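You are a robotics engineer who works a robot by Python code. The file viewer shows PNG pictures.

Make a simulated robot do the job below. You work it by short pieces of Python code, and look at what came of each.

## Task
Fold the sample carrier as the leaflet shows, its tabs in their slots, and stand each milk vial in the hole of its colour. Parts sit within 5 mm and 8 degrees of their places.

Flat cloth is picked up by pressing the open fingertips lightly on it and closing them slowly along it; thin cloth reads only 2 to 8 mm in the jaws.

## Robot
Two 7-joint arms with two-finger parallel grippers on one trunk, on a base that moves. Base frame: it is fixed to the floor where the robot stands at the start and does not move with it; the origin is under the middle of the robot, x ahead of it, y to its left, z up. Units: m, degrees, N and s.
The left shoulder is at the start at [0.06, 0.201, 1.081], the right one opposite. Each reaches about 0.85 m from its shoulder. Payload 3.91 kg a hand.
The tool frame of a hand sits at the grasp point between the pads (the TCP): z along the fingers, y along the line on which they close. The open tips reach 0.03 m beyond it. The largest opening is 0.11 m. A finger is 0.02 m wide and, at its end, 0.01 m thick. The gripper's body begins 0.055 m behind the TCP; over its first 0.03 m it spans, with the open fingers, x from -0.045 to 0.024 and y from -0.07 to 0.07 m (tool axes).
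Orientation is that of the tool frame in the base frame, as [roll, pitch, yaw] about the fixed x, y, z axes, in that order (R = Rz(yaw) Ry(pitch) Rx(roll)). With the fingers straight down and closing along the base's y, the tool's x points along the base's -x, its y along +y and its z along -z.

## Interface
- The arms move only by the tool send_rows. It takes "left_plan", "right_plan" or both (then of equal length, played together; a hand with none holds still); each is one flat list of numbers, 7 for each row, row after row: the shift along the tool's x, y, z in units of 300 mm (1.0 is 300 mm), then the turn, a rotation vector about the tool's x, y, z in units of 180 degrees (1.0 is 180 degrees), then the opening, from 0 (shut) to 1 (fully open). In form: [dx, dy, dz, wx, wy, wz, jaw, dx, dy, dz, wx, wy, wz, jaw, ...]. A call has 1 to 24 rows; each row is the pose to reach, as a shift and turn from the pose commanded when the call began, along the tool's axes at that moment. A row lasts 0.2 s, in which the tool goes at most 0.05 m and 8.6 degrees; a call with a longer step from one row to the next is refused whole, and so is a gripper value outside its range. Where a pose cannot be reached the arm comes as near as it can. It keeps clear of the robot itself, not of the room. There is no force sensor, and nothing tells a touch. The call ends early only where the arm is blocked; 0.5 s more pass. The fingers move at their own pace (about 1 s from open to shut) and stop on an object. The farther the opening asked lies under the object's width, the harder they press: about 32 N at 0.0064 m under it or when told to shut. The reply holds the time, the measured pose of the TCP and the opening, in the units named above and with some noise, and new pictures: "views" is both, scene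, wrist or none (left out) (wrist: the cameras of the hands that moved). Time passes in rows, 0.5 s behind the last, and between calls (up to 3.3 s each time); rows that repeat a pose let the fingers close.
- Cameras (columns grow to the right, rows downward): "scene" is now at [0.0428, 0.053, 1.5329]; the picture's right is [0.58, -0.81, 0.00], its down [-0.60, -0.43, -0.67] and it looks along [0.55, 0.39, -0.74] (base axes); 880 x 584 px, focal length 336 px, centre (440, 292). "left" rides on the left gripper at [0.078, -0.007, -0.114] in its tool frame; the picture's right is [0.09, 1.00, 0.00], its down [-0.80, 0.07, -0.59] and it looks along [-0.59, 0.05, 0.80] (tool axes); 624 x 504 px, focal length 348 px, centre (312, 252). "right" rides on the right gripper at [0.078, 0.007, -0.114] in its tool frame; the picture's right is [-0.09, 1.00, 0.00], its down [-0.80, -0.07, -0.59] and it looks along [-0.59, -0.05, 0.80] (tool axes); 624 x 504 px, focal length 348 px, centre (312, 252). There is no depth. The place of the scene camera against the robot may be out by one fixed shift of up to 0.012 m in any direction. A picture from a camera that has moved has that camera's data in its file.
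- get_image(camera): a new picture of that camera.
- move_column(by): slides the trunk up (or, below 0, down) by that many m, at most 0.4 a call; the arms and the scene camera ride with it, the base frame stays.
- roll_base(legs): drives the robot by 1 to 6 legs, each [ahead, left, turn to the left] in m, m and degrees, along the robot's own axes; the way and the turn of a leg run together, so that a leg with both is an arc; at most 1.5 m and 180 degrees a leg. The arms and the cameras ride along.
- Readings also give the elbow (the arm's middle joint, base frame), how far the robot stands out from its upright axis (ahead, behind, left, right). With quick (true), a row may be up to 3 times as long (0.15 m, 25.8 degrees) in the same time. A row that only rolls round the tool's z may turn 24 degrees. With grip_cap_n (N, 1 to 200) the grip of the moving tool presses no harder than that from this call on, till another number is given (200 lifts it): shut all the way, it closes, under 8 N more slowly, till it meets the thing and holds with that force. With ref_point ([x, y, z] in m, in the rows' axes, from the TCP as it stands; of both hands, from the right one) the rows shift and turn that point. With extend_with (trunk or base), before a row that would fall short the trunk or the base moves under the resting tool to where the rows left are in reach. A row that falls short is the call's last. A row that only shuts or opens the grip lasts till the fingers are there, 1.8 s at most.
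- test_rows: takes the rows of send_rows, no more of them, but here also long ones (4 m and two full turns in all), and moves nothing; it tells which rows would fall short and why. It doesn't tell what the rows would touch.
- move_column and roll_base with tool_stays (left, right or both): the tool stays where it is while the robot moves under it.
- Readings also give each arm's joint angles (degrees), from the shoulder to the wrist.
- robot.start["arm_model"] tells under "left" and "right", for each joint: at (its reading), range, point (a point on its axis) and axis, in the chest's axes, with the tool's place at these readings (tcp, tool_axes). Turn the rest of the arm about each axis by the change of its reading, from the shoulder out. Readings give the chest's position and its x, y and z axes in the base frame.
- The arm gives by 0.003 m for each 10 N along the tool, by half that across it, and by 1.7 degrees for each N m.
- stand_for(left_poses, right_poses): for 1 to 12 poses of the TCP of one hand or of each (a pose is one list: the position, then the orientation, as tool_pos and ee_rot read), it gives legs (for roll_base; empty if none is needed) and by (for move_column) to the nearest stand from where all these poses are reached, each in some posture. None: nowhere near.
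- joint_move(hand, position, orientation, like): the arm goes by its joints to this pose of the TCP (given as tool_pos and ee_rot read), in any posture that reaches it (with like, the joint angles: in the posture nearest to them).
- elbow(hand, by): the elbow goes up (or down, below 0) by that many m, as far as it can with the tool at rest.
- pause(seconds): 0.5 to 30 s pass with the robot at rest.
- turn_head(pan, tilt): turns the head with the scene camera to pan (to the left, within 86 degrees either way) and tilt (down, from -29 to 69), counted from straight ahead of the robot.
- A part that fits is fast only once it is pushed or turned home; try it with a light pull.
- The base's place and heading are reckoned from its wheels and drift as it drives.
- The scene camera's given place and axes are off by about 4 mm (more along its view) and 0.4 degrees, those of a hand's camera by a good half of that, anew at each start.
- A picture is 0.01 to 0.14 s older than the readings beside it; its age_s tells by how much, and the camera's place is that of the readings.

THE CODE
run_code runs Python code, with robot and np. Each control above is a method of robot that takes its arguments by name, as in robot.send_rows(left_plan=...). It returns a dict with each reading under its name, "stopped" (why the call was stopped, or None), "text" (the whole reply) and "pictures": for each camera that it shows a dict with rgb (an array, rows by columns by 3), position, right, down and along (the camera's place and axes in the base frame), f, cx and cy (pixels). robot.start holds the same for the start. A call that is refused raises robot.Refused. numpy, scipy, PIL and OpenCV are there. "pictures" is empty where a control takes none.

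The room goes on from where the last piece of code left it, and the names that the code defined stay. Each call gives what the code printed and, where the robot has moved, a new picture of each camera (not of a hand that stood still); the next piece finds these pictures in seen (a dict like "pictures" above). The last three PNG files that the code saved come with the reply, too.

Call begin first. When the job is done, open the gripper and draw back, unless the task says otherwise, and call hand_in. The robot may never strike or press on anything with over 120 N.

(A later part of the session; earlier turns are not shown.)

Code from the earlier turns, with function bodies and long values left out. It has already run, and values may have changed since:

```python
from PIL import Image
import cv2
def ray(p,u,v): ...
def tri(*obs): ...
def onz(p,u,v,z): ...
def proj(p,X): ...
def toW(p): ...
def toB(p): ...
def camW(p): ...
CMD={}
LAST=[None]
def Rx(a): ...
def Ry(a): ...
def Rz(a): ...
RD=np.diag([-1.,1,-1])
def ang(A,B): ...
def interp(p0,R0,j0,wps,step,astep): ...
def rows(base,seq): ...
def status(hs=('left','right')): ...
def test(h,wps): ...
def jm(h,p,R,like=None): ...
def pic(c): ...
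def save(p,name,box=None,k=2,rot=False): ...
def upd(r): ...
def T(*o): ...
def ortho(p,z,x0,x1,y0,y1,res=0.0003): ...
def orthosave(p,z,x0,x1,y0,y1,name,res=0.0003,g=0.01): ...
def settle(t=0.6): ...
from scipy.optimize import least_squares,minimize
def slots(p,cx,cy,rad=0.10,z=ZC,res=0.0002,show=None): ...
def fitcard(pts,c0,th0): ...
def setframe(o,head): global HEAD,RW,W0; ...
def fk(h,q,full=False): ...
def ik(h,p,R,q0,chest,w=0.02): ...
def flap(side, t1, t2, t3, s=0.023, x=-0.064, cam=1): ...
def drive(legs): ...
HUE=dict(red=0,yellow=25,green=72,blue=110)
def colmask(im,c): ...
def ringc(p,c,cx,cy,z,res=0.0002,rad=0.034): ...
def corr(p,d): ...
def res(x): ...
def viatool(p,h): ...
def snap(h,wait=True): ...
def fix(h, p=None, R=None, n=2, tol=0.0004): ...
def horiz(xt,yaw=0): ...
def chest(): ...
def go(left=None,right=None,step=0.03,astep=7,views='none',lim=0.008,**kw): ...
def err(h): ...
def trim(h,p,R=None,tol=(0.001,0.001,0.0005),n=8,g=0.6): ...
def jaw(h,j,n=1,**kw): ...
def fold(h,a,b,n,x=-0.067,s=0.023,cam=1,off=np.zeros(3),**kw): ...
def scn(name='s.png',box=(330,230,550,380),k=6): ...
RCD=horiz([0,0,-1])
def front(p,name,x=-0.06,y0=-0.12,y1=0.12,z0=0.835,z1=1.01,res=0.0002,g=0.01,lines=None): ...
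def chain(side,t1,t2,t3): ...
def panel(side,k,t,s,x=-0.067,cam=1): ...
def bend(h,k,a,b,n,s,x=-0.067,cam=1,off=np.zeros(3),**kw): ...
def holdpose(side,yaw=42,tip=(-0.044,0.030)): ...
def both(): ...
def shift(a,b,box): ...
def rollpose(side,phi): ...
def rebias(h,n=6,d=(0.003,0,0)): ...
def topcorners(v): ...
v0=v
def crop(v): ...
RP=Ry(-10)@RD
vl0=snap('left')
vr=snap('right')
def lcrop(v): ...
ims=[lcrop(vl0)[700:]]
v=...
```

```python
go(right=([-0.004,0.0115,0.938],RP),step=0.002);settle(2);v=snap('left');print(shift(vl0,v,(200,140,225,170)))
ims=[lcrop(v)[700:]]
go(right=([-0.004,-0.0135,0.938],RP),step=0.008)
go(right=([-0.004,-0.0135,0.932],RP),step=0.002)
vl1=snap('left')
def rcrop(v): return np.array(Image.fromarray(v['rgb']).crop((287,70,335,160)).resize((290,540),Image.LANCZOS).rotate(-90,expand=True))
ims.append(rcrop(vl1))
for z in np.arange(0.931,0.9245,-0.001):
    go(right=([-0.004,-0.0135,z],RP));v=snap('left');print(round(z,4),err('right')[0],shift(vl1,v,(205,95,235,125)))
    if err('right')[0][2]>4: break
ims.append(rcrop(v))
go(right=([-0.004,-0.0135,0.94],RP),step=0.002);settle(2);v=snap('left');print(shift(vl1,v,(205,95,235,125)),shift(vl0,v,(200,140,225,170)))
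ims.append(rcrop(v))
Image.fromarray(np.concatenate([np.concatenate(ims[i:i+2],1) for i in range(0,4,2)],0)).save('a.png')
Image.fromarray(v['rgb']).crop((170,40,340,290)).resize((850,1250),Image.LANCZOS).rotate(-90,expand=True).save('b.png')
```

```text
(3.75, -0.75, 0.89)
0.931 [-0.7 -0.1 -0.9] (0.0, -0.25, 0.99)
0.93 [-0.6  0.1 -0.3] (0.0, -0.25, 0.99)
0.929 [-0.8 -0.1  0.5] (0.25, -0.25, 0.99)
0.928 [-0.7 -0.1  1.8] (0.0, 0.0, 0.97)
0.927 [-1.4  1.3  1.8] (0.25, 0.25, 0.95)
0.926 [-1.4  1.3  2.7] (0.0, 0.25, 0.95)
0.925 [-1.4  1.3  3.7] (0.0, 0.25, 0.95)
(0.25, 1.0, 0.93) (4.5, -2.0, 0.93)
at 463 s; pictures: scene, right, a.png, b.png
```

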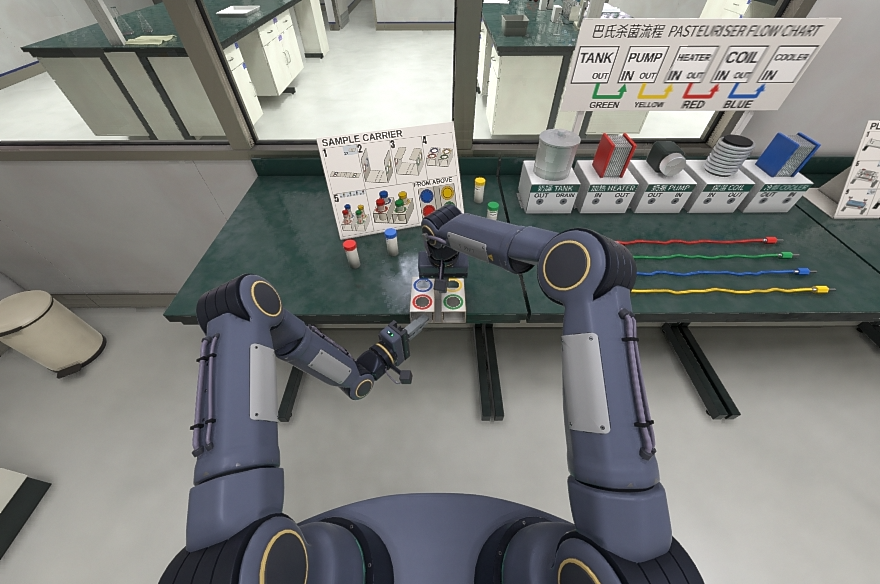

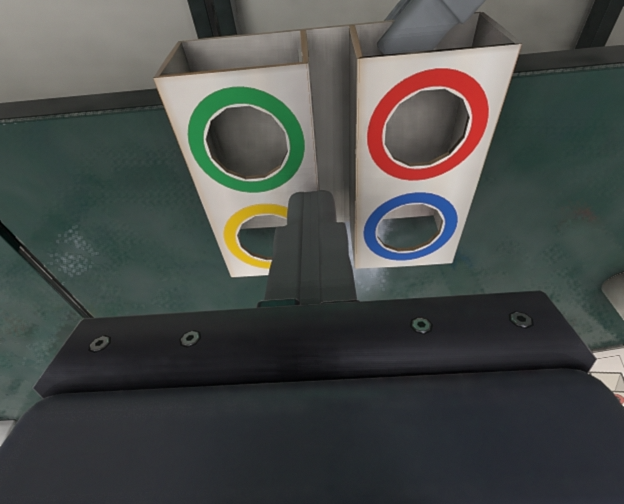

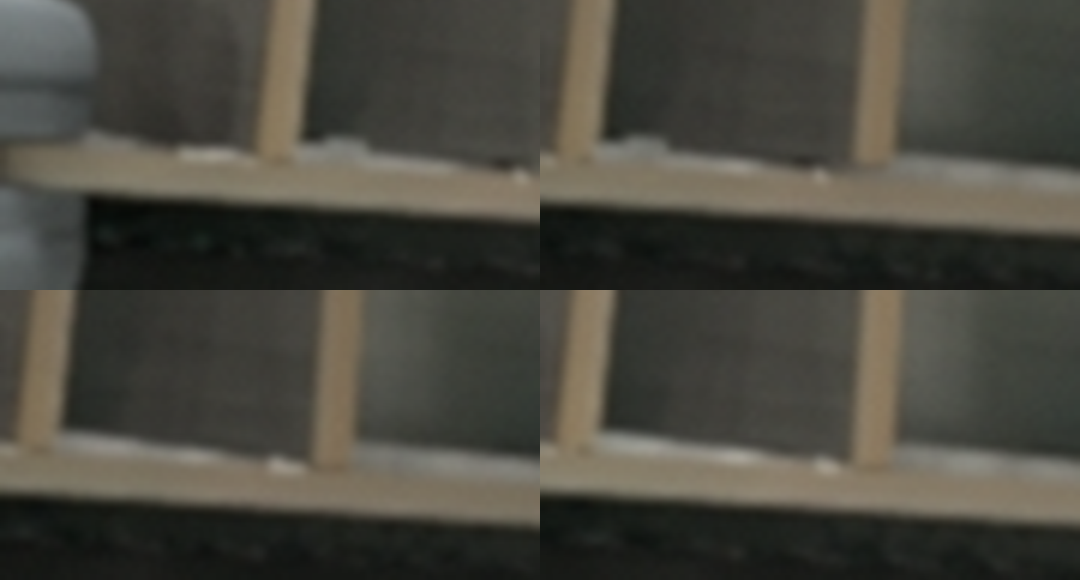

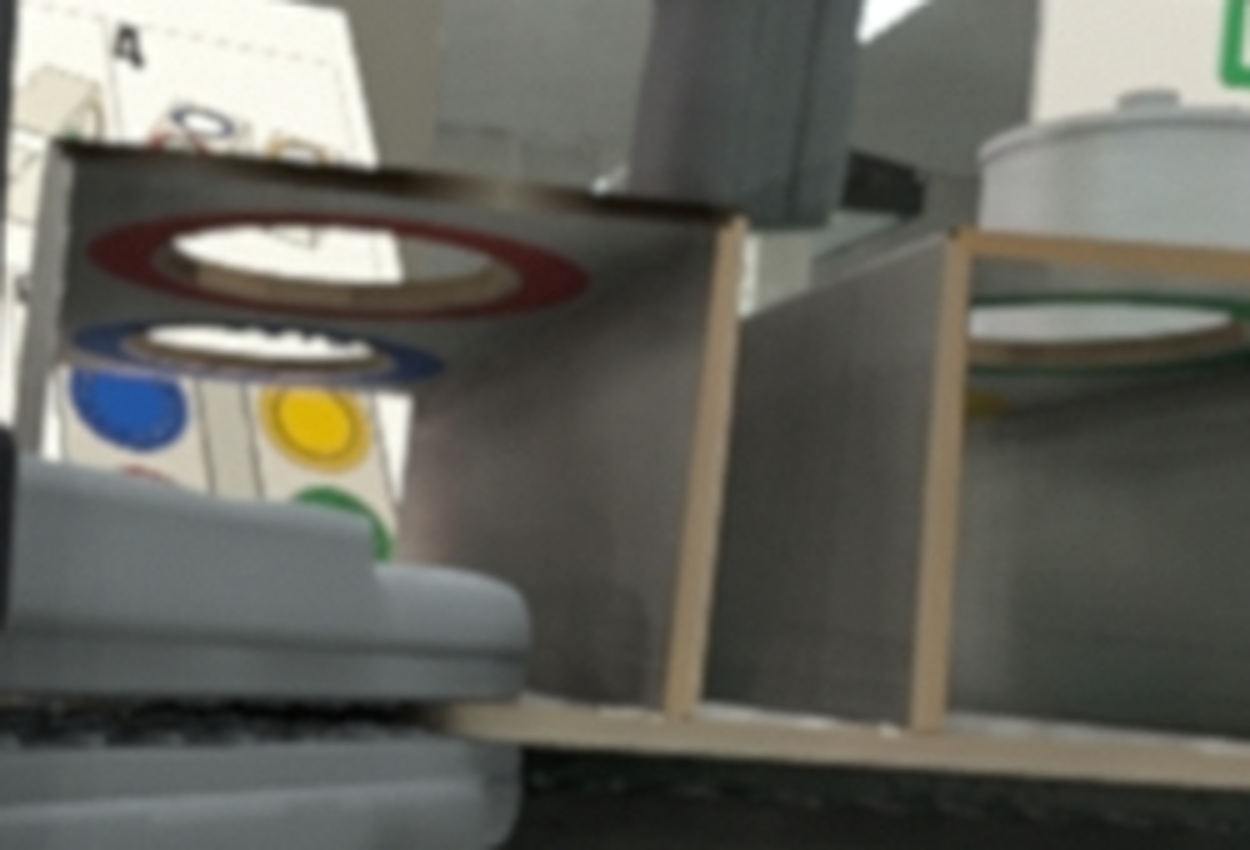

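```python
jaw('left',0.2);go(left=(CMD['left'][0]+[-0.055,0.025,0],None),step=0.012)
go(left=[([-0.15,0.16,0.89],RCD,0.3),([-0.14,0.25,0.98],Ry(-60)@RD)],right=[([-0.06,-0.03,0.99],Ry(-25)@RD,1.0)])
go(right=[([-0.14,-0.02,0.97],Ry(-70)@RD),([-0.135,-0.005,0.935],RCD)])
vf=snap('right');front(vf,'a.png',y0=-0.08,y1=0.08,z0=0.84,z1=0.92,res=0.00011,lines=[chain(1,90,90,90),chain(-1,90,90,90)]);print(LAST[0]['clock'])
```

```text
472.9
at 473 s; pictures: scene, right, left, a.png
```

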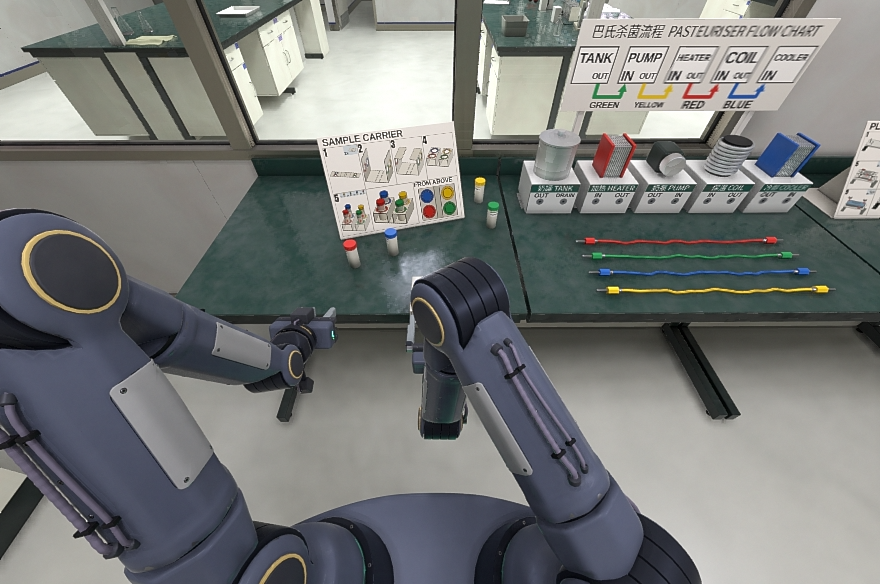

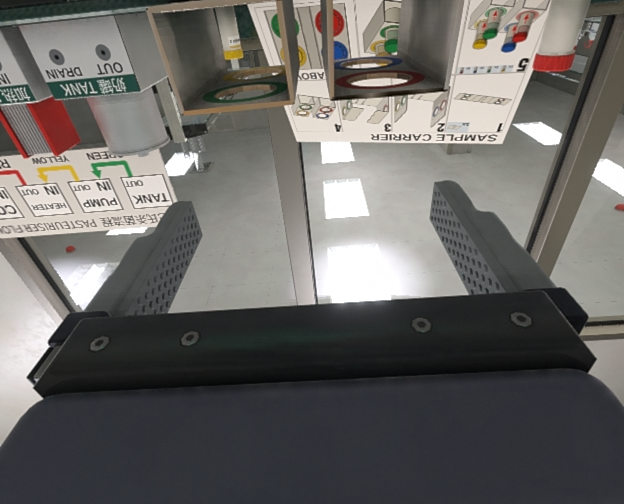

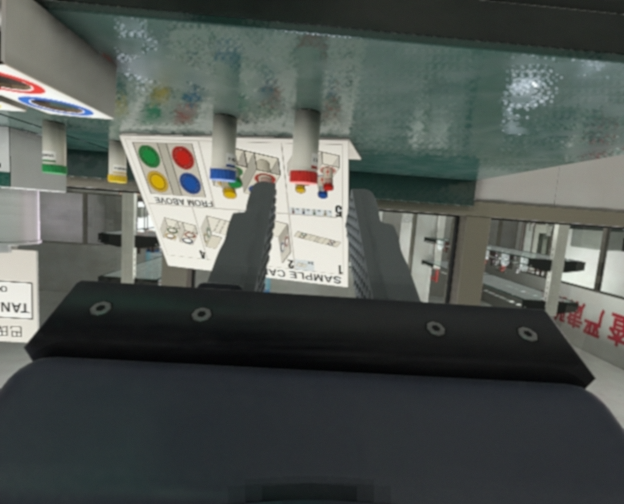

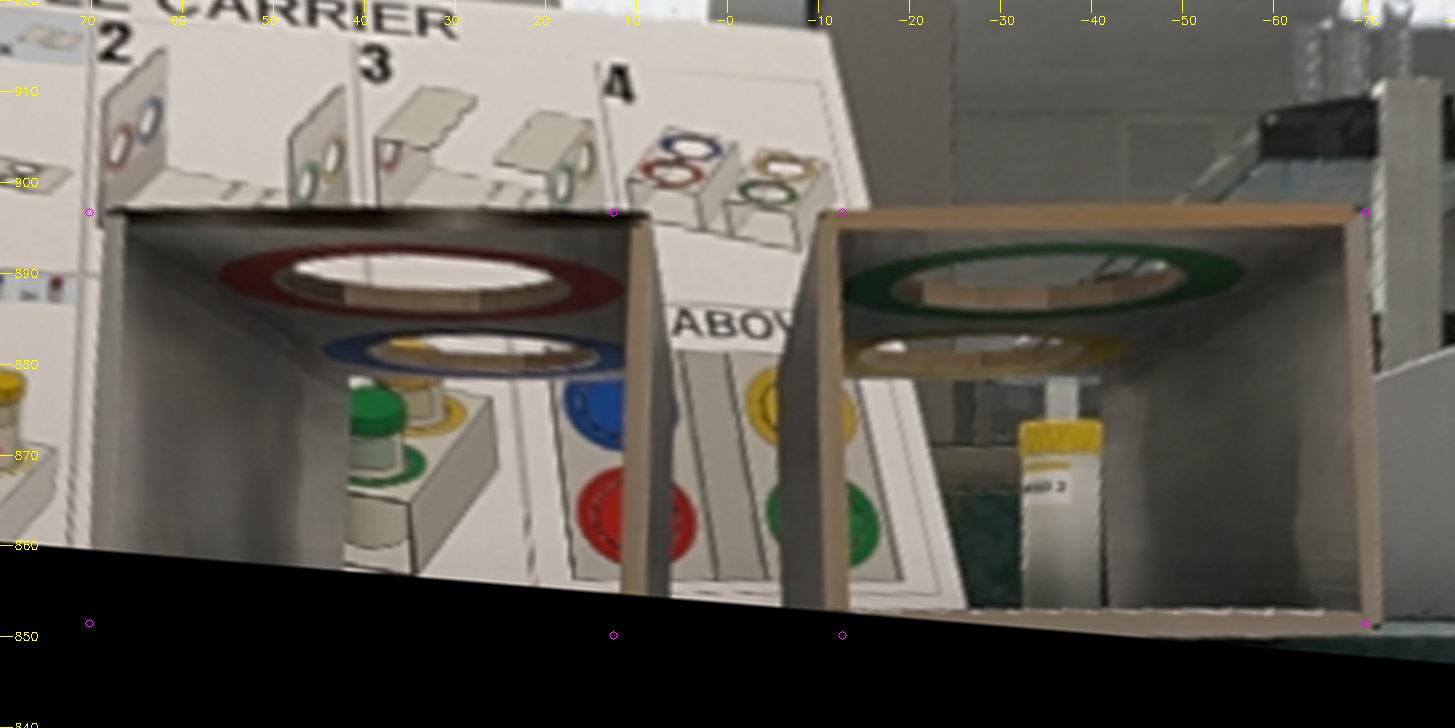

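```python
go(right=[([-0.16,-0.05,1.0],Ry(-50)@RD),([-0.27,-0.20,1.08],Ry(-10)@RD)],left=[([-0.2,0.27,1.03],Ry(-30)@RD,1.0),([-0.30,0.27,1.08],Ry(-10)@RD)])
x=LAST[0]['robot x, y, heading'];print(toW([x[0],x[1],0]),x[2]-HEAD,LAST[0]['stands out'])
drive([[0.27,0,0]])
upd(robot.turn_head(pan=0,tilt=55));status()
```

```text
[-0.6349  0.0063  0.    ] -0.2468462672046563 [0.398, 0.287, 0.338, 0.385]
None [0.037, 0.2544, 15.2]
robot in W [-0.3558  0.0051  0.    ] -0.14684626720465666
left p [-0.0247  0.2692  1.0841] z [ 0.174  0.007 -0.985] y [-0.004  1.     0.007] open 0.11 q [-97.1, 28.7, -117.0, 122.0, 12.0, 55.2, -26.3] elb [-0.32   0.155  1.42 ]
right p [ 0.0049 -0.2023  1.0798] z [ 0.175  0.004 -0.984] y [-0.005  1.     0.003] open 0.11 q [-26.0, 0.3, -12.6, 119.0, 154.5, -57.8, -155.5] elb [-0.296 -0.314  1.402]
at 481 s; pictures: scene, right, left
```

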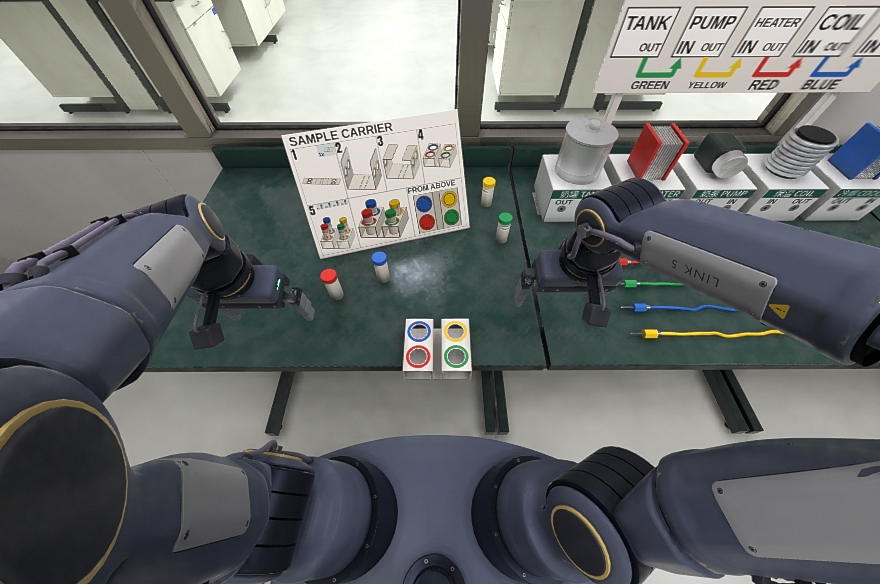

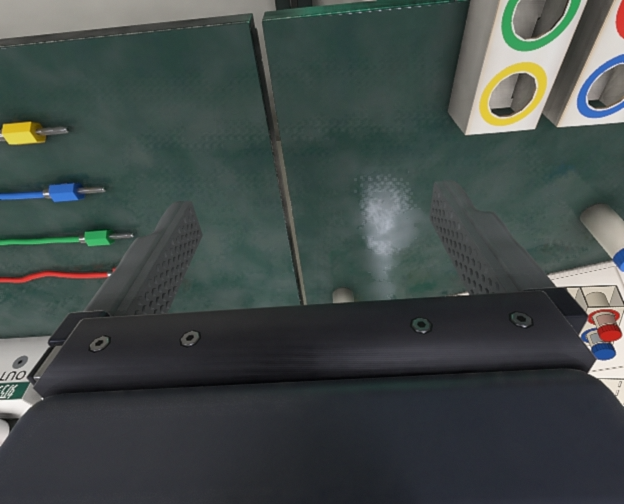

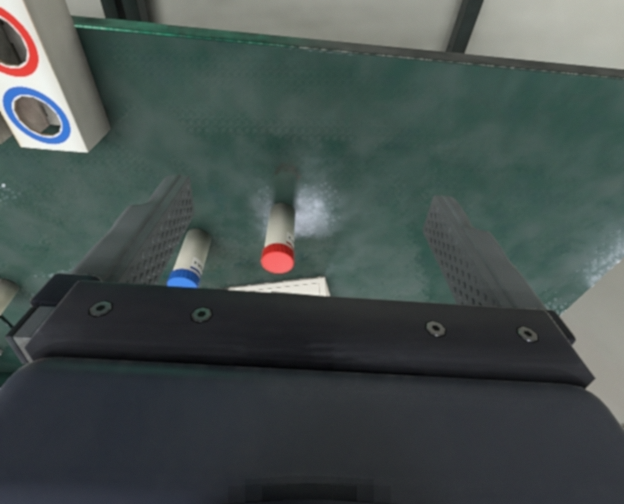

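```python
go(right=([0.0,-0.22,1.13],Ry(-10)@RD),left=([-0.02,0.27,1.13],Ry(-10)@RD))
for h,p,q0 in(('right',[0.02,-0.22,1.12],[-10,20,-10,100,0,60,10.]),('left',[0.0,0.27,1.12],[10,20,0,100,0,60,0.])):
    q,e=ik(h,np.array(p),Ry(-10)@RD,np.array(q0),chest());print(q.round(0),e)
    jm(h,np.array(p),Ry(-10)@RD,like=[float(x) for x in q]);settle();CMD[h]=(np.array(p),Ry(-10)@RD);print(err(h))
status()
```

```text
[-16.  -0.  -4. 111. -24.  66.  20.] 0.00632072261305368
(array([-0.1,  0.4, -0.1]), array([ 0.3, -0.2,  0.2]))
[  6.  -6.   8. 113. -21.  65.   9.] 0.005983607294754359
(array([-1.1,  1.2, -0.9]), array([-0.1, -0.1, -0.1]))
left p [-0.0011  0.2712  1.1191] z [ 0.175 -0.002 -0.985] y [ 0.001  1.    -0.002] open 0.11 q [4.8, -6.4, 7.8, 113.3, -21.4, 65.0, 8.9] elb [-0.338  0.317  1.403]
right p [ 0.0198 -0.2197  1.1207] z [ 0.177  0.006 -0.984] y [-0.004  1.     0.005] open 0.11 q [-8.5, -0.9, 3.8, 111.3, -23.6, 65.2, 19.5] elb [-0.305 -0.313  1.403]
at 492 s; pictures: scene, right, left
```

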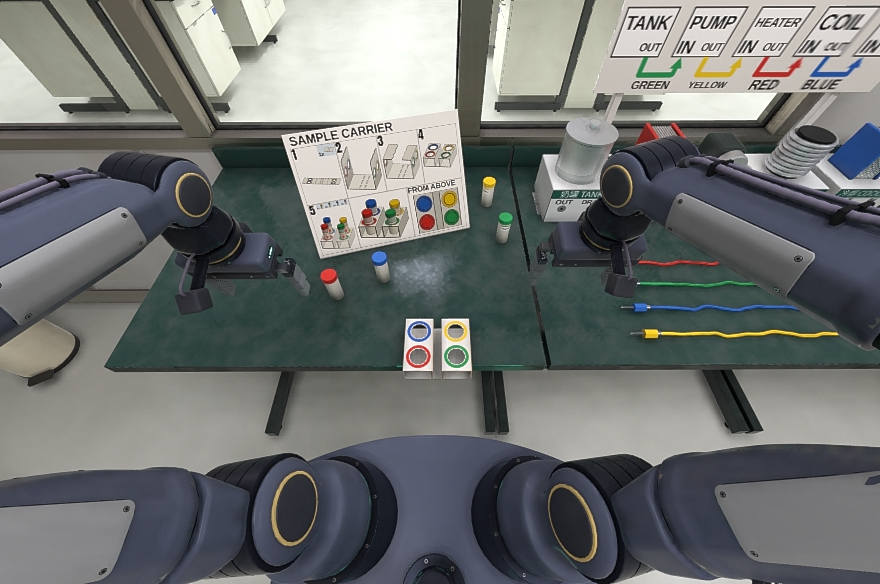

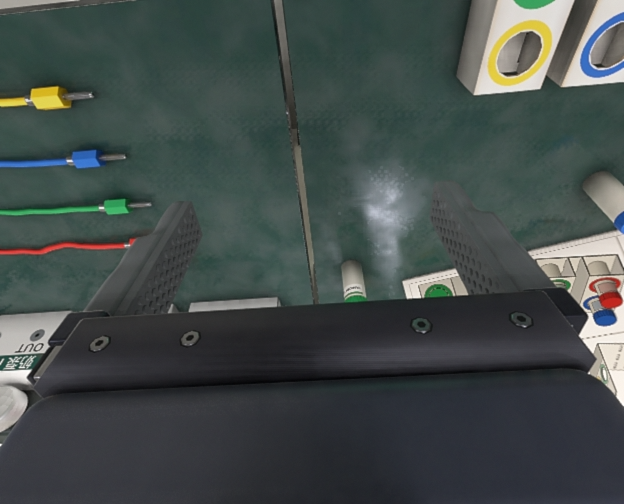

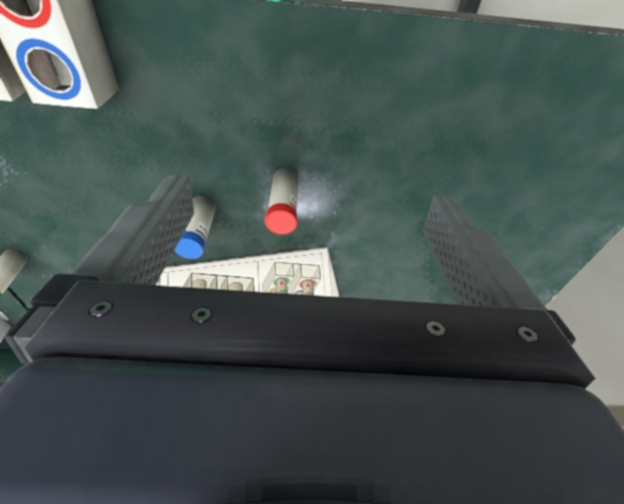

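```python
ZT=0.898
def holes(v,c0,rad=0.13,z=ZT):
    im=ortho(v,z,c0[0]-rad,c0[0]+rad,c0[1]-rad,c0[1]+rad,0.0005);out={}
    for c in HUE:
        m=colmask(im,c).astype(np.uint8);n,lab,st,ce=cv2.connectedComponentsWithStats(m)
        best=None
        for i in range(1,n):
            if st[i,4]>1500 and 70<st[i,2]<115 and 70<st[i,3]<115:
                cx=c0[0]+rad-(st[i,1]+st[i,3]/2)*0.0005;cy=c0[1]+rad-(st[i,0]+st[i,2]/2)*0.0005
                q=ringc(v,c,cx,cy,z)
                if q is not None: q2=ringc(v,c,q[0],q[1],z);best=q if q2 is None else q2
        if best is not None: out[c]=best
    return out
go(right=([-0.04,0.0,0.99],RD))
v=snap('right');H=holes(v,[0,0]);print(H);status(['right'])
```

```text
{'red': array([-0.0255,  0.0379,  0.0222]), 'yellow': array([ 0.0332, -0.0407,  0.0223]), 'green': array([-0.0252, -0.0407,  0.0222]), 'blue': array([0.0329, 0.038 , 0.0222])}
right p [-0.0407  0.0013  0.9913] z [-0.004 -0.005 -1.   ] y [ 0.004  1.    -0.005] open 0.11 q [-30.3, 30.5, 13.5, 116.1, -27.7, 52.0, 63.7] elb [-0.15  -0.216  1.39 ]
at 495 s; pictures: scene, right
```

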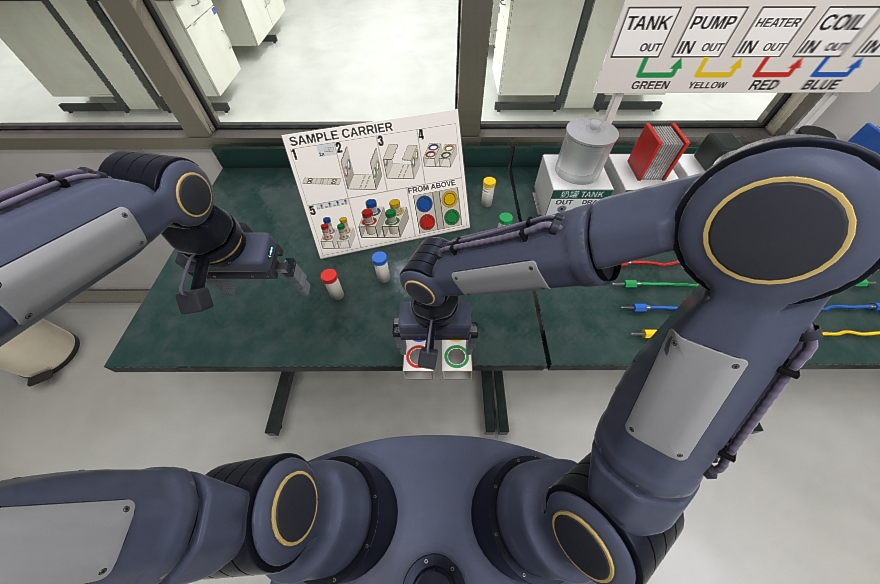

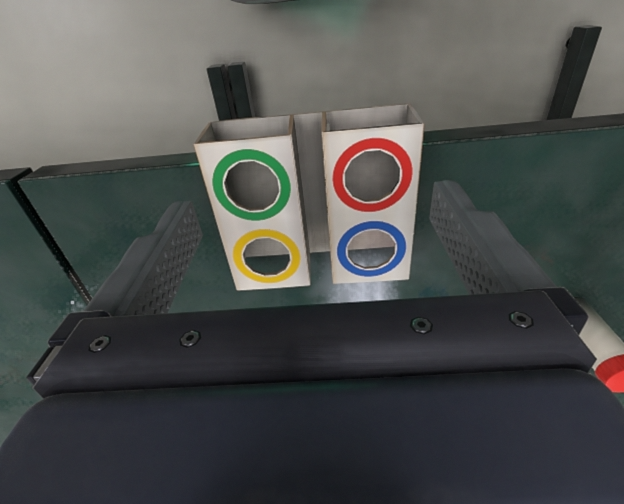

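```python
go(right=[([-0.085,-0.0014,0.97],RD,0.64),([-0.085,-0.0014,0.918],RD)],step=0.02)
go(right=([-0.068,-0.0014,0.918],RD),step=0.004)
go(right=([-0.03,-0.004,0.918],RD),step=0.004)
v=snap('right');save(v,'a.png',k=1.5)
go(right=([0.037,-0.025,0.918],RD),step=0.005)
go(right=[([0.022,-0.025,0.92],RD),([0.03,-0.025,0.96],RD),([0.07,-0.025,0.99],RD,1.0)],step=0.015)
v=snap('right');H=holes(v,[0.1,-0.02]);print(H)
```

```text
{'red': array([0.0783, 0.027 , 0.0222]), 'yellow': array([ 0.1373, -0.0512,  0.0222]), 'green': array([ 0.0789, -0.0515,  0.0222]), 'blue': array([0.1367, 0.0274, 0.0222])}
at 508 s; pictures: scene, right, a.png
```

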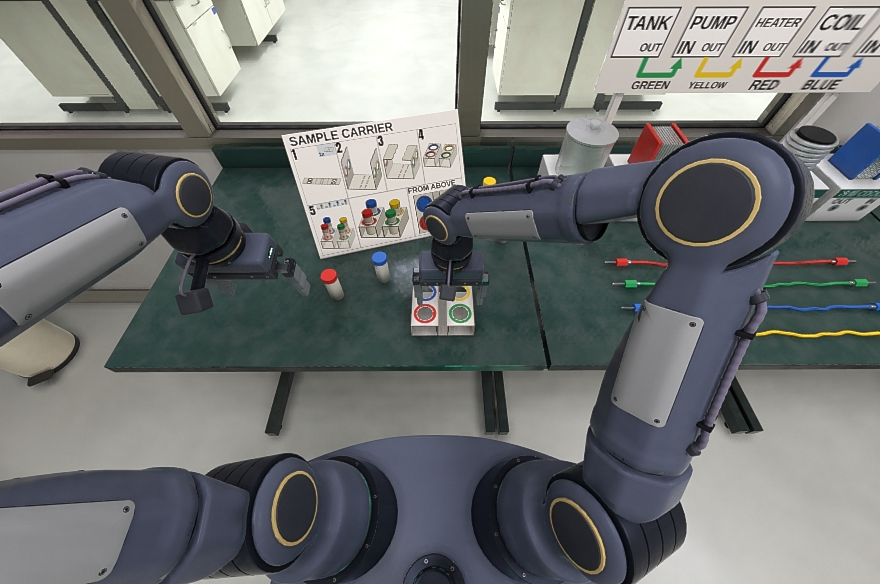

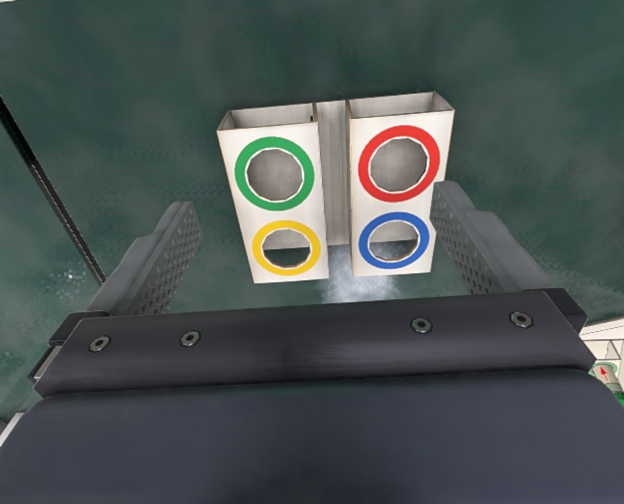

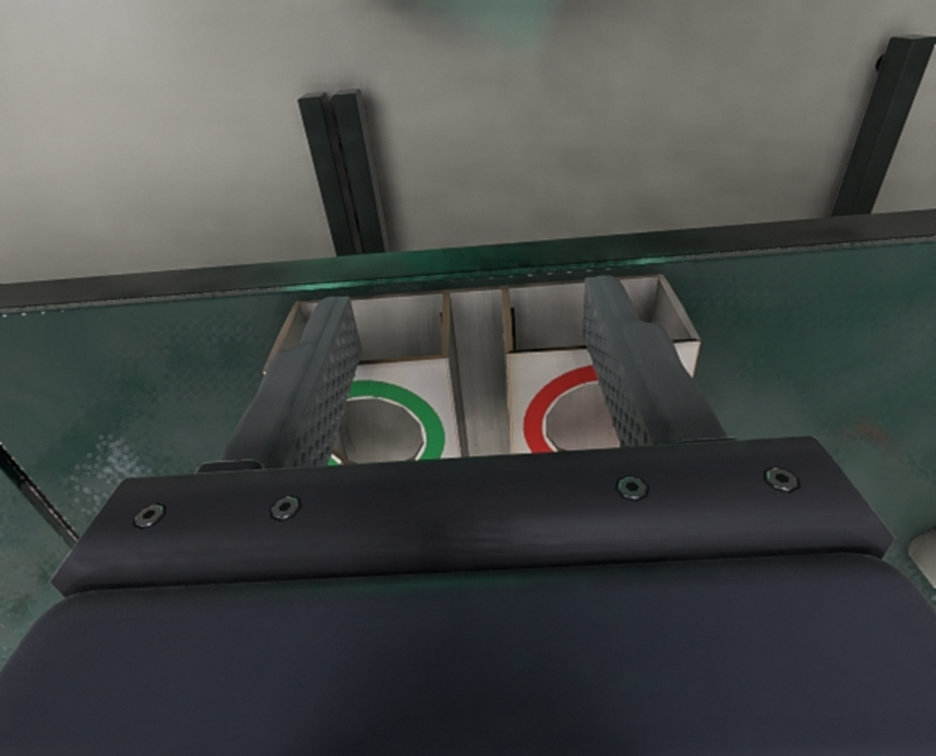

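```python
go(right=([0.22,-0.10,1.04],Ry(-25)@RD));va=snap('right')
go(right=([0.26,-0.24,1.02],Rz(15)@Ry(-25)@RD));vb=snap('right')
save(va,'a.png',box=(0,0,624,310),k=2.5);save(vb,'b.png',box=(0,0,624,310),k=2.5)
sc=pic('scene');status(['right'])
```

```text
right p [ 0.2591 -0.2413  1.0186] z [ 0.407  0.113 -0.906] y [-0.261  0.965  0.003] open 0.1096 q [13.2, 36.3, 16.9, 81.6, -32.2, 42.3, -0.9] elb [-0.104 -0.336  1.327]
at 512 s; pictures: scene, right, a.png, b.png
```

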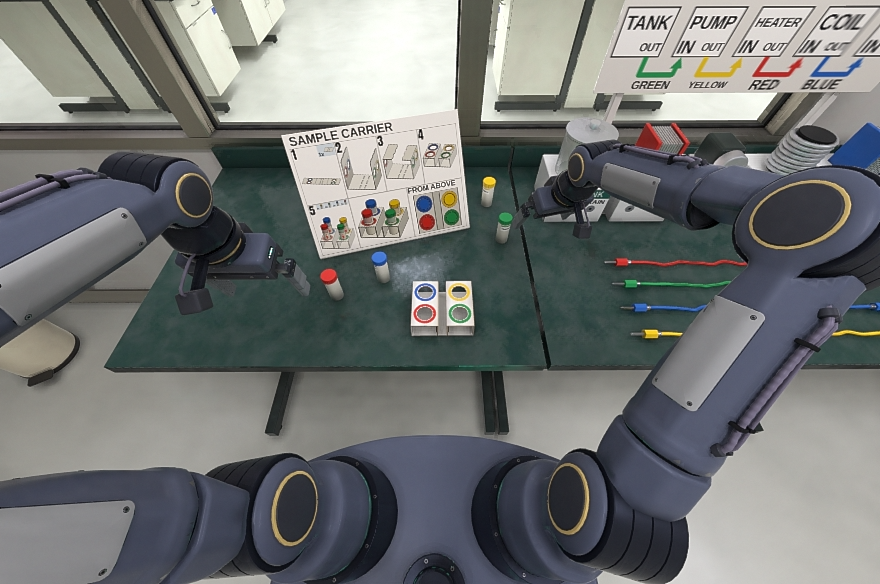

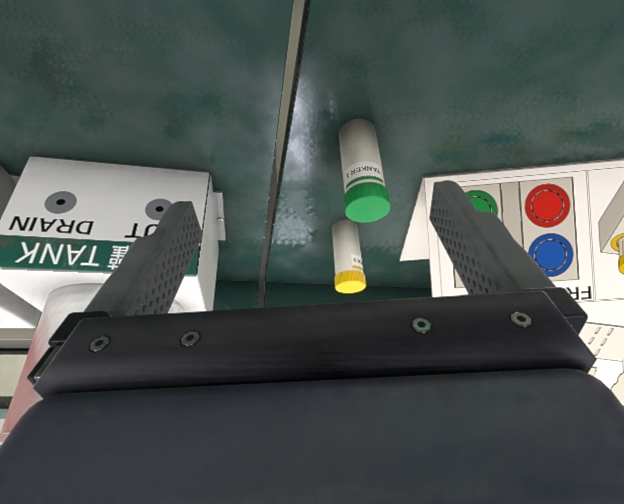

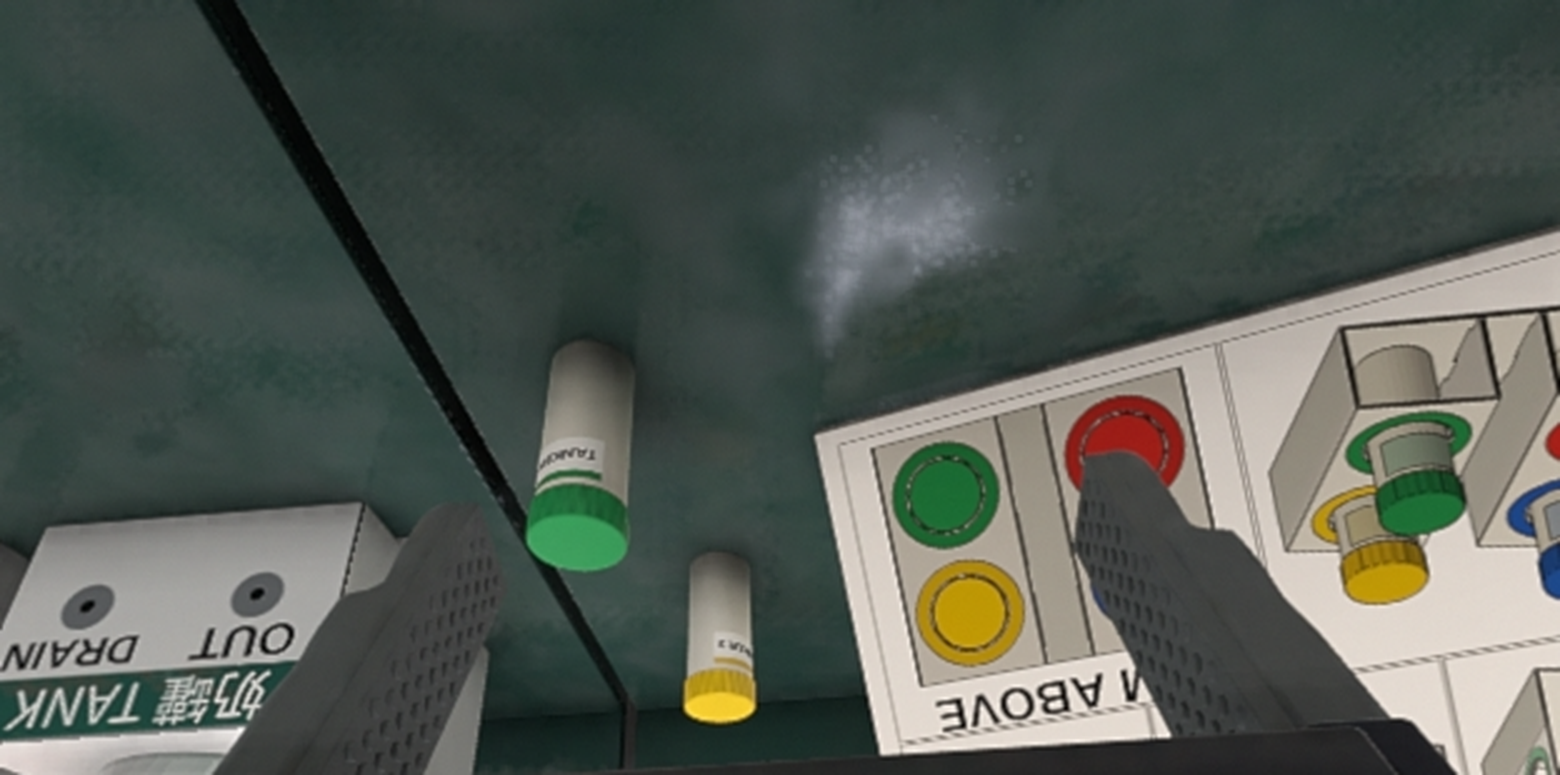

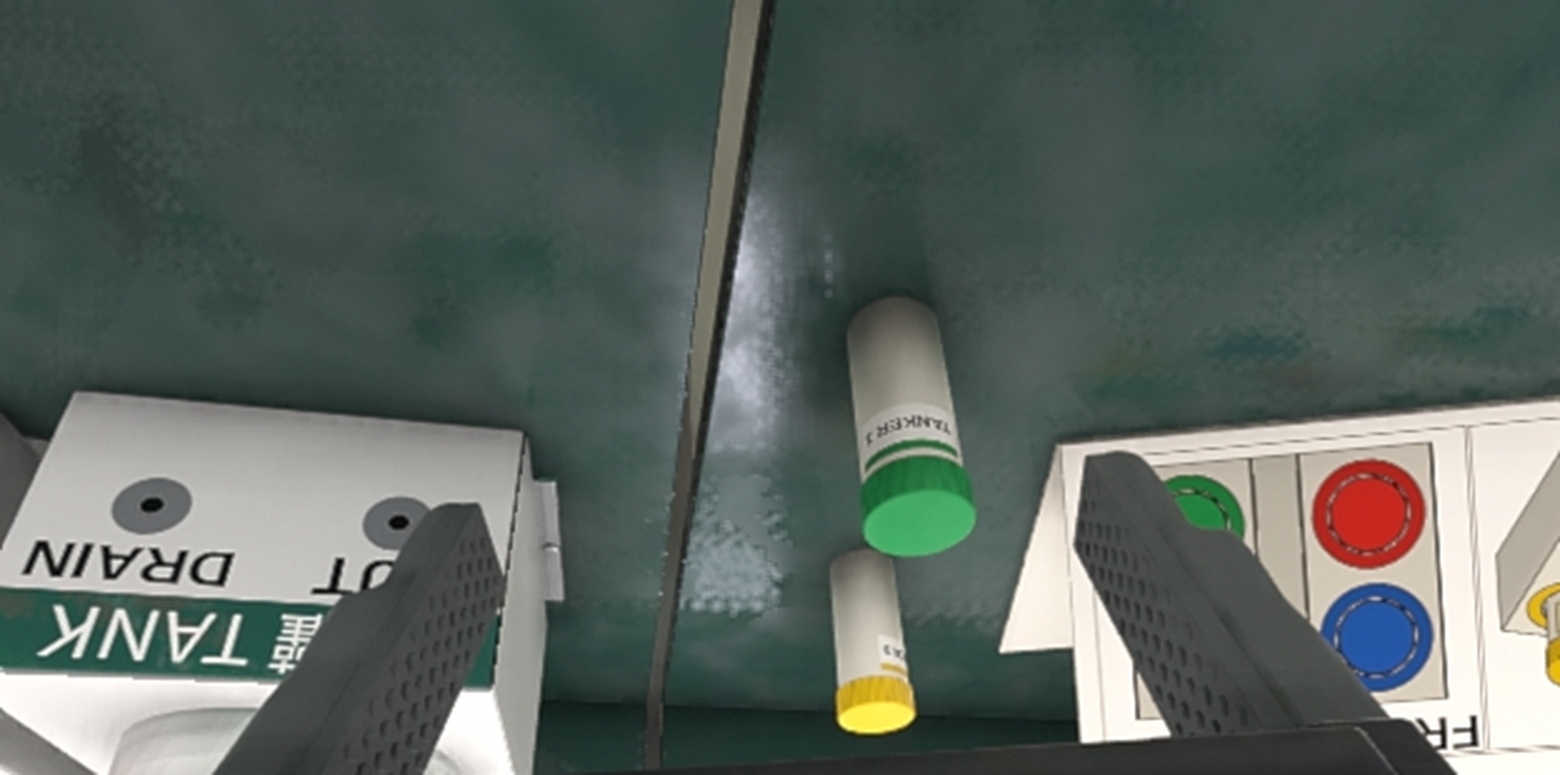

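```python
k=2.5
g,e=T((va,577,542),(vb,919,522));print('green',g,e)
y,e=T((va,720,708),(vb,876,717));print('yellow',y,e)
def wid(v,X,du): return du/k*np.dot(X-v['position'],v['along'])/v['f']
print('cap',wid(va,g,101),wid(vb,g,112),'body',wid(vb,g-[0,0,0.04],96),wid(va,g-[0,0,0.04],92))
print('leaf corner',T((va,815,435),(vb,1057,444)),'foot',onz(vb,1000/k,652/k,0.85))
print('tank',T((va,362,504),(vb,523,431)),onz(vb,562/k,600/k,0.85))
A=T((va,815,435),(vb,1057,444))[0]
# right edge of the leaflet: plane through the edge in view a, cut by rays of view b and of the scene
o,d1=ray(va,815/k,435/k);_,d2=ray(va,879/k,755/k);n=np.cross(d1,d2)
for p_,u,v_ in((vb,1082/k,742/k),):
    o2,d=ray(p_,u,v_);B=o2+d*np.dot(o-o2,n)/np.dot(d,n);print('edge pt',B,(B-A)/np.linalg.norm(B-A))
dd=(B-A)/np.linalg.norm(B-A)
for L in(0.25,0.28,0.3,0.32): print(A+dd*L,proj(sc,A+dd*L))
print(proj(sc,A),proj(sc,g),proj(sc,y))
```

```text
green [ 0.3466 -0.1781  0.9331] [0.0011, 0.0011]
yellow [ 0.4972 -0.1481  0.9339] [0.0011, 0.0011]
cap 0.03556161543967943 0.03466300307397239 body 0.03181111506478577 0.03441102131358949
leaf corner (array([ 0.394 , -0.0919,  0.8515]), [0.0012, 0.0012]) foot [ 0.5807 -0.0367  0.85  ]
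tank (array([ 0.4181, -0.3094,  0.8513]), [0.0013, 0.0013]) [ 0.5498 -0.2984  0.85  ]
edge pt [ 0.4481 -0.076   0.9615] [0.4381 0.1288 0.8896]
[ 0.5035 -0.0597  1.0739] [[464.851 129.879]]
[ 0.5166 -0.0558  1.1006] [[463.7052 116.3872]]
[ 0.5254 -0.0532  1.1184] [[462.9189 107.1278]]
[ 0.5342 -0.0506  1.1362] [[462.1138  97.6477]]
[[473.0614 226.558 ]] [[510.2873 216.333 ]] [[493.318  179.2021]]
at 512 s; pictures: none, as the robot has not moved
```

```python
go(right=([0.17,-0.2,1.04],Rz(10)@Ry(-25)@RD))
drive([[0.06,0,0]]);print(LAST[0]['stands out'])
RG_=Rz(15)@Ry(-30)@RD
go(right=([0.11,-0.03,0.99],Ry(-5)@RD));rebias('right',8)
v=snap('right');H=holes(v,[0.1,-0.02]);print(H)
def captop(v,c,c0,z=0.933,rad=0.03,name=None):
    res=0.0001;im=ortho(v,z,c0[0]-rad,c0[0]+rad,c0[1]-rad,c0[1]+rad,res)
    hsv=cv2.cvtColor(im,cv2.COLOR_RGB2HSV).astype(int);m=colmask(im,c) if c!='green' else (colmask(im,c)&(hsv[...,1]>120))
    ctr=np.array(c0[:2],float);away=ctr-v['position'][:2];a0=np.arctan2(away[1],away[0])
    cs,_=cv2.findContours(m.astype(np.uint8),cv2.RETR_EXTERNAL,cv2.CHAIN_APPROX_NONE);C=max(cs,key=cv2.contourArea)[:,0]
    P=np.stack([c0[0]+rad-C[:,1]*res,c0[1]+rad-C[:,0]*res],1)
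    for it in range(4):
        d=P-ctr;a=(np.arctan2(d[:,1],d[:,0])-a0+np.pi)%(2*np.pi)-np.pi;Q=P[np.abs(a)<np.radians(85)]
        s_=least_squares(lambda q:(np.linalg.norm(Q-q[:2],axis=1)-q[2])*1000,[*ctr,0.017],loss='soft_l1',f_scale=0.2,x_scale=1e-3);ctr=s_.x[:2]
    if name:
        im=im.copy();cv2.circle(im,(int((c0[1]+rad-ctr[1])/res),int((c0[0]+rad-ctr[0])/res)),int(s_.x[2]/res),(255,0,255),1);Image.fromarray(im).save(name)
    return s_.x
go(right=([0.33,-0.185,1.0],Rz(15)@Ry(-8)@RD));v1=snap('right');c1=captop(v1,'green',g,name='a.png')
go(right=([0.30,-0.19,0.985],RG_));v2=snap('right');c2=captop(v2,'green',g,name='b.png');print(c1,c2)
print(tri((v1,*proj(v1,[c1[0],c1[1],0.933])[0]),(v2,*proj(v2,[c2[0],c2[1],0.933])[0])))
```

```text
None [0.0974, 0.2686, 15.5]
robot in W [-0.2939  0.0027  0.    ] 0.15315373279534406
[0.56, 0.287, 0.378, 0.389]
bias right [-0.8  0.  -1.9] [1.  0.8 0.2] [ 0.2  -0.09 -0.03]
{'red': array([0.0802, 0.0259, 0.022 ]), 'yellow': array([ 0.1387, -0.0519,  0.0221]), 'green': array([ 0.0807, -0.0521,  0.022 ]), 'blue': array([0.1381, 0.0262, 0.022 ])}
[ 0.3489 -0.1782  0.0171] [ 0.3486 -0.1772  0.0165]
(array([ 0.3489, -0.1777,  0.9329]), [0.0005, 0.0005])
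at 527 s; pictures: scene, right, left, a.png, b.png
```

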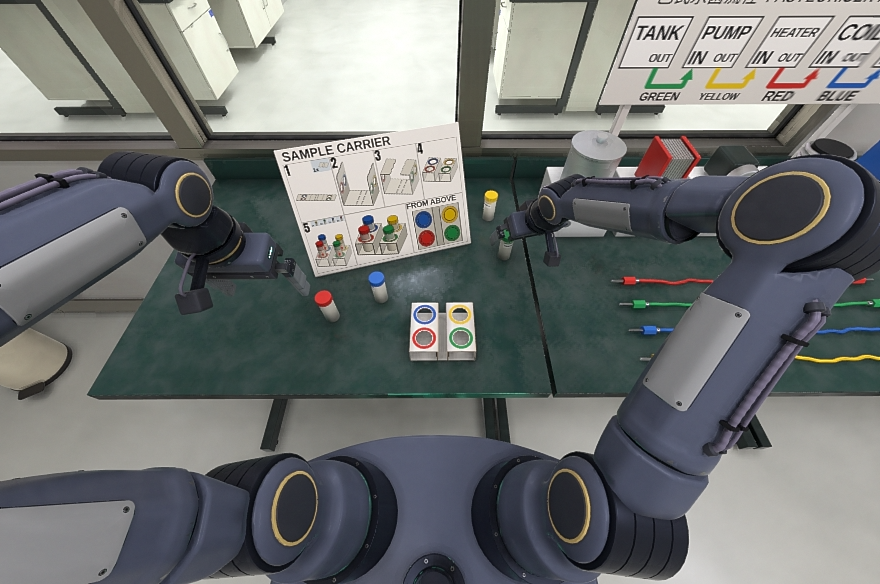

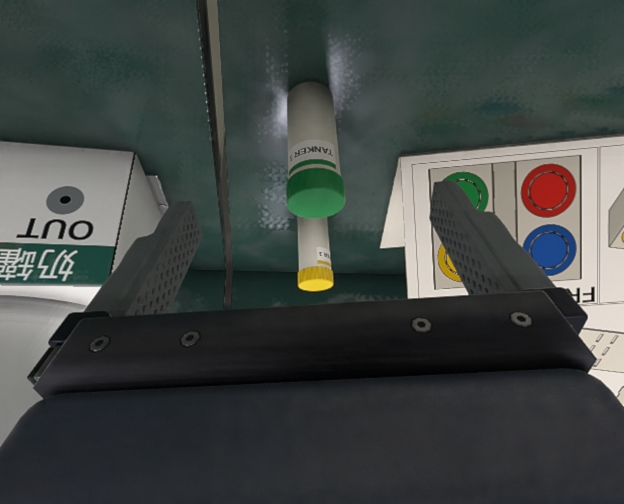

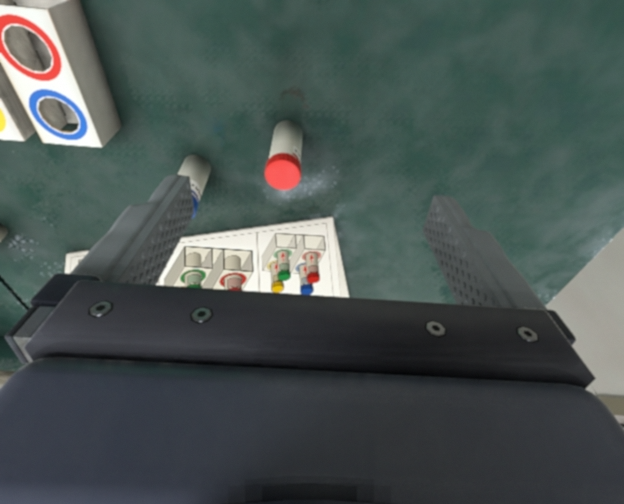

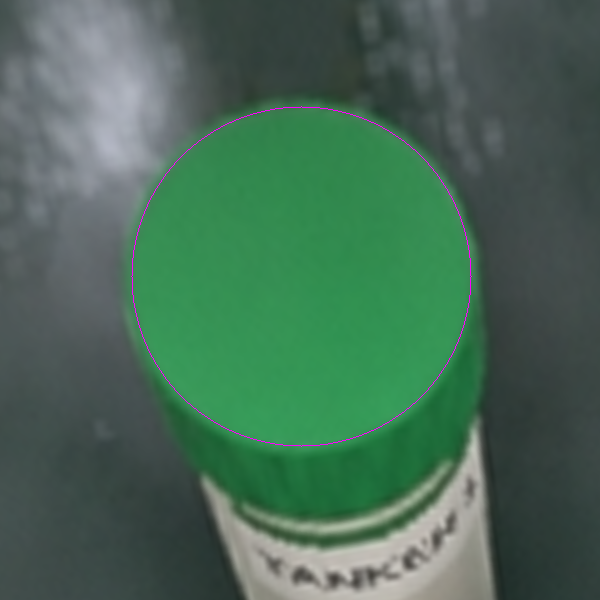

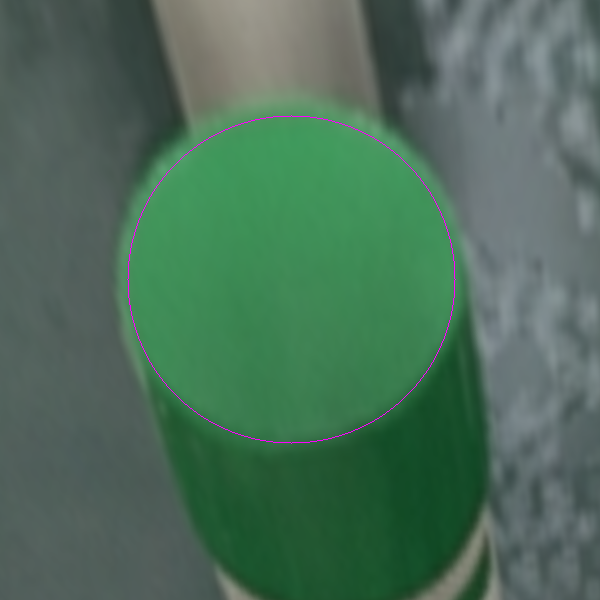

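```python
DG=0.016;ZG=0.9255
def tcp(G,R): return np.array(G,float)-DG*R[:,2]
def pick(h,xy,R):
    G=np.array([xy[0],xy[1],ZG])
    go(**{h:(tcp(G+[0,0,0.045],R),R,0.6)});rebias(h,6,d=(0,0,0.003))
    go(**{h:(tcp(G+[0,0,0.045],R),R)})
    go(**{h:(tcp(G,R),R)},step=0.008);va=snap(h)
    o=jaw(h,0.0,grip_cap_n=14);settle(0.6);print('opening',LAST[0][h+'_opening'],err(h));vb=snap(h)
    go(**{h:(tcp(G+[0,0,0.015],R),R)},step=0.005)
    go(**{h:(tcp(G+[0,0,0.11],R),R)},step=0.02);vc=snap(h);print('opening',LAST[0][h+'_opening'])
    Image.fromarray(np.concatenate([v['rgb'][20:300,200:430] for v in(va,vb,vc)],1)).resize((1380,560),Image.LANCZOS).save('a.png')
    return va,vb,vc
RG_=Rz(15)@Ry(-25)@RD
pk=pick('right',[0.349,-0.1777],RG_)
```

```text
bias right [ 0.5  0.1 -0. ] [1.  1.2 0.7] [-0.    0.12 -0.03]
opening 0.0331 (array([-0.1, -0.6,  1.1]), array([-0.1,  0.2, -0. ]))
opening 0.0331
at 541 s; pictures: scene, right, a.png
```

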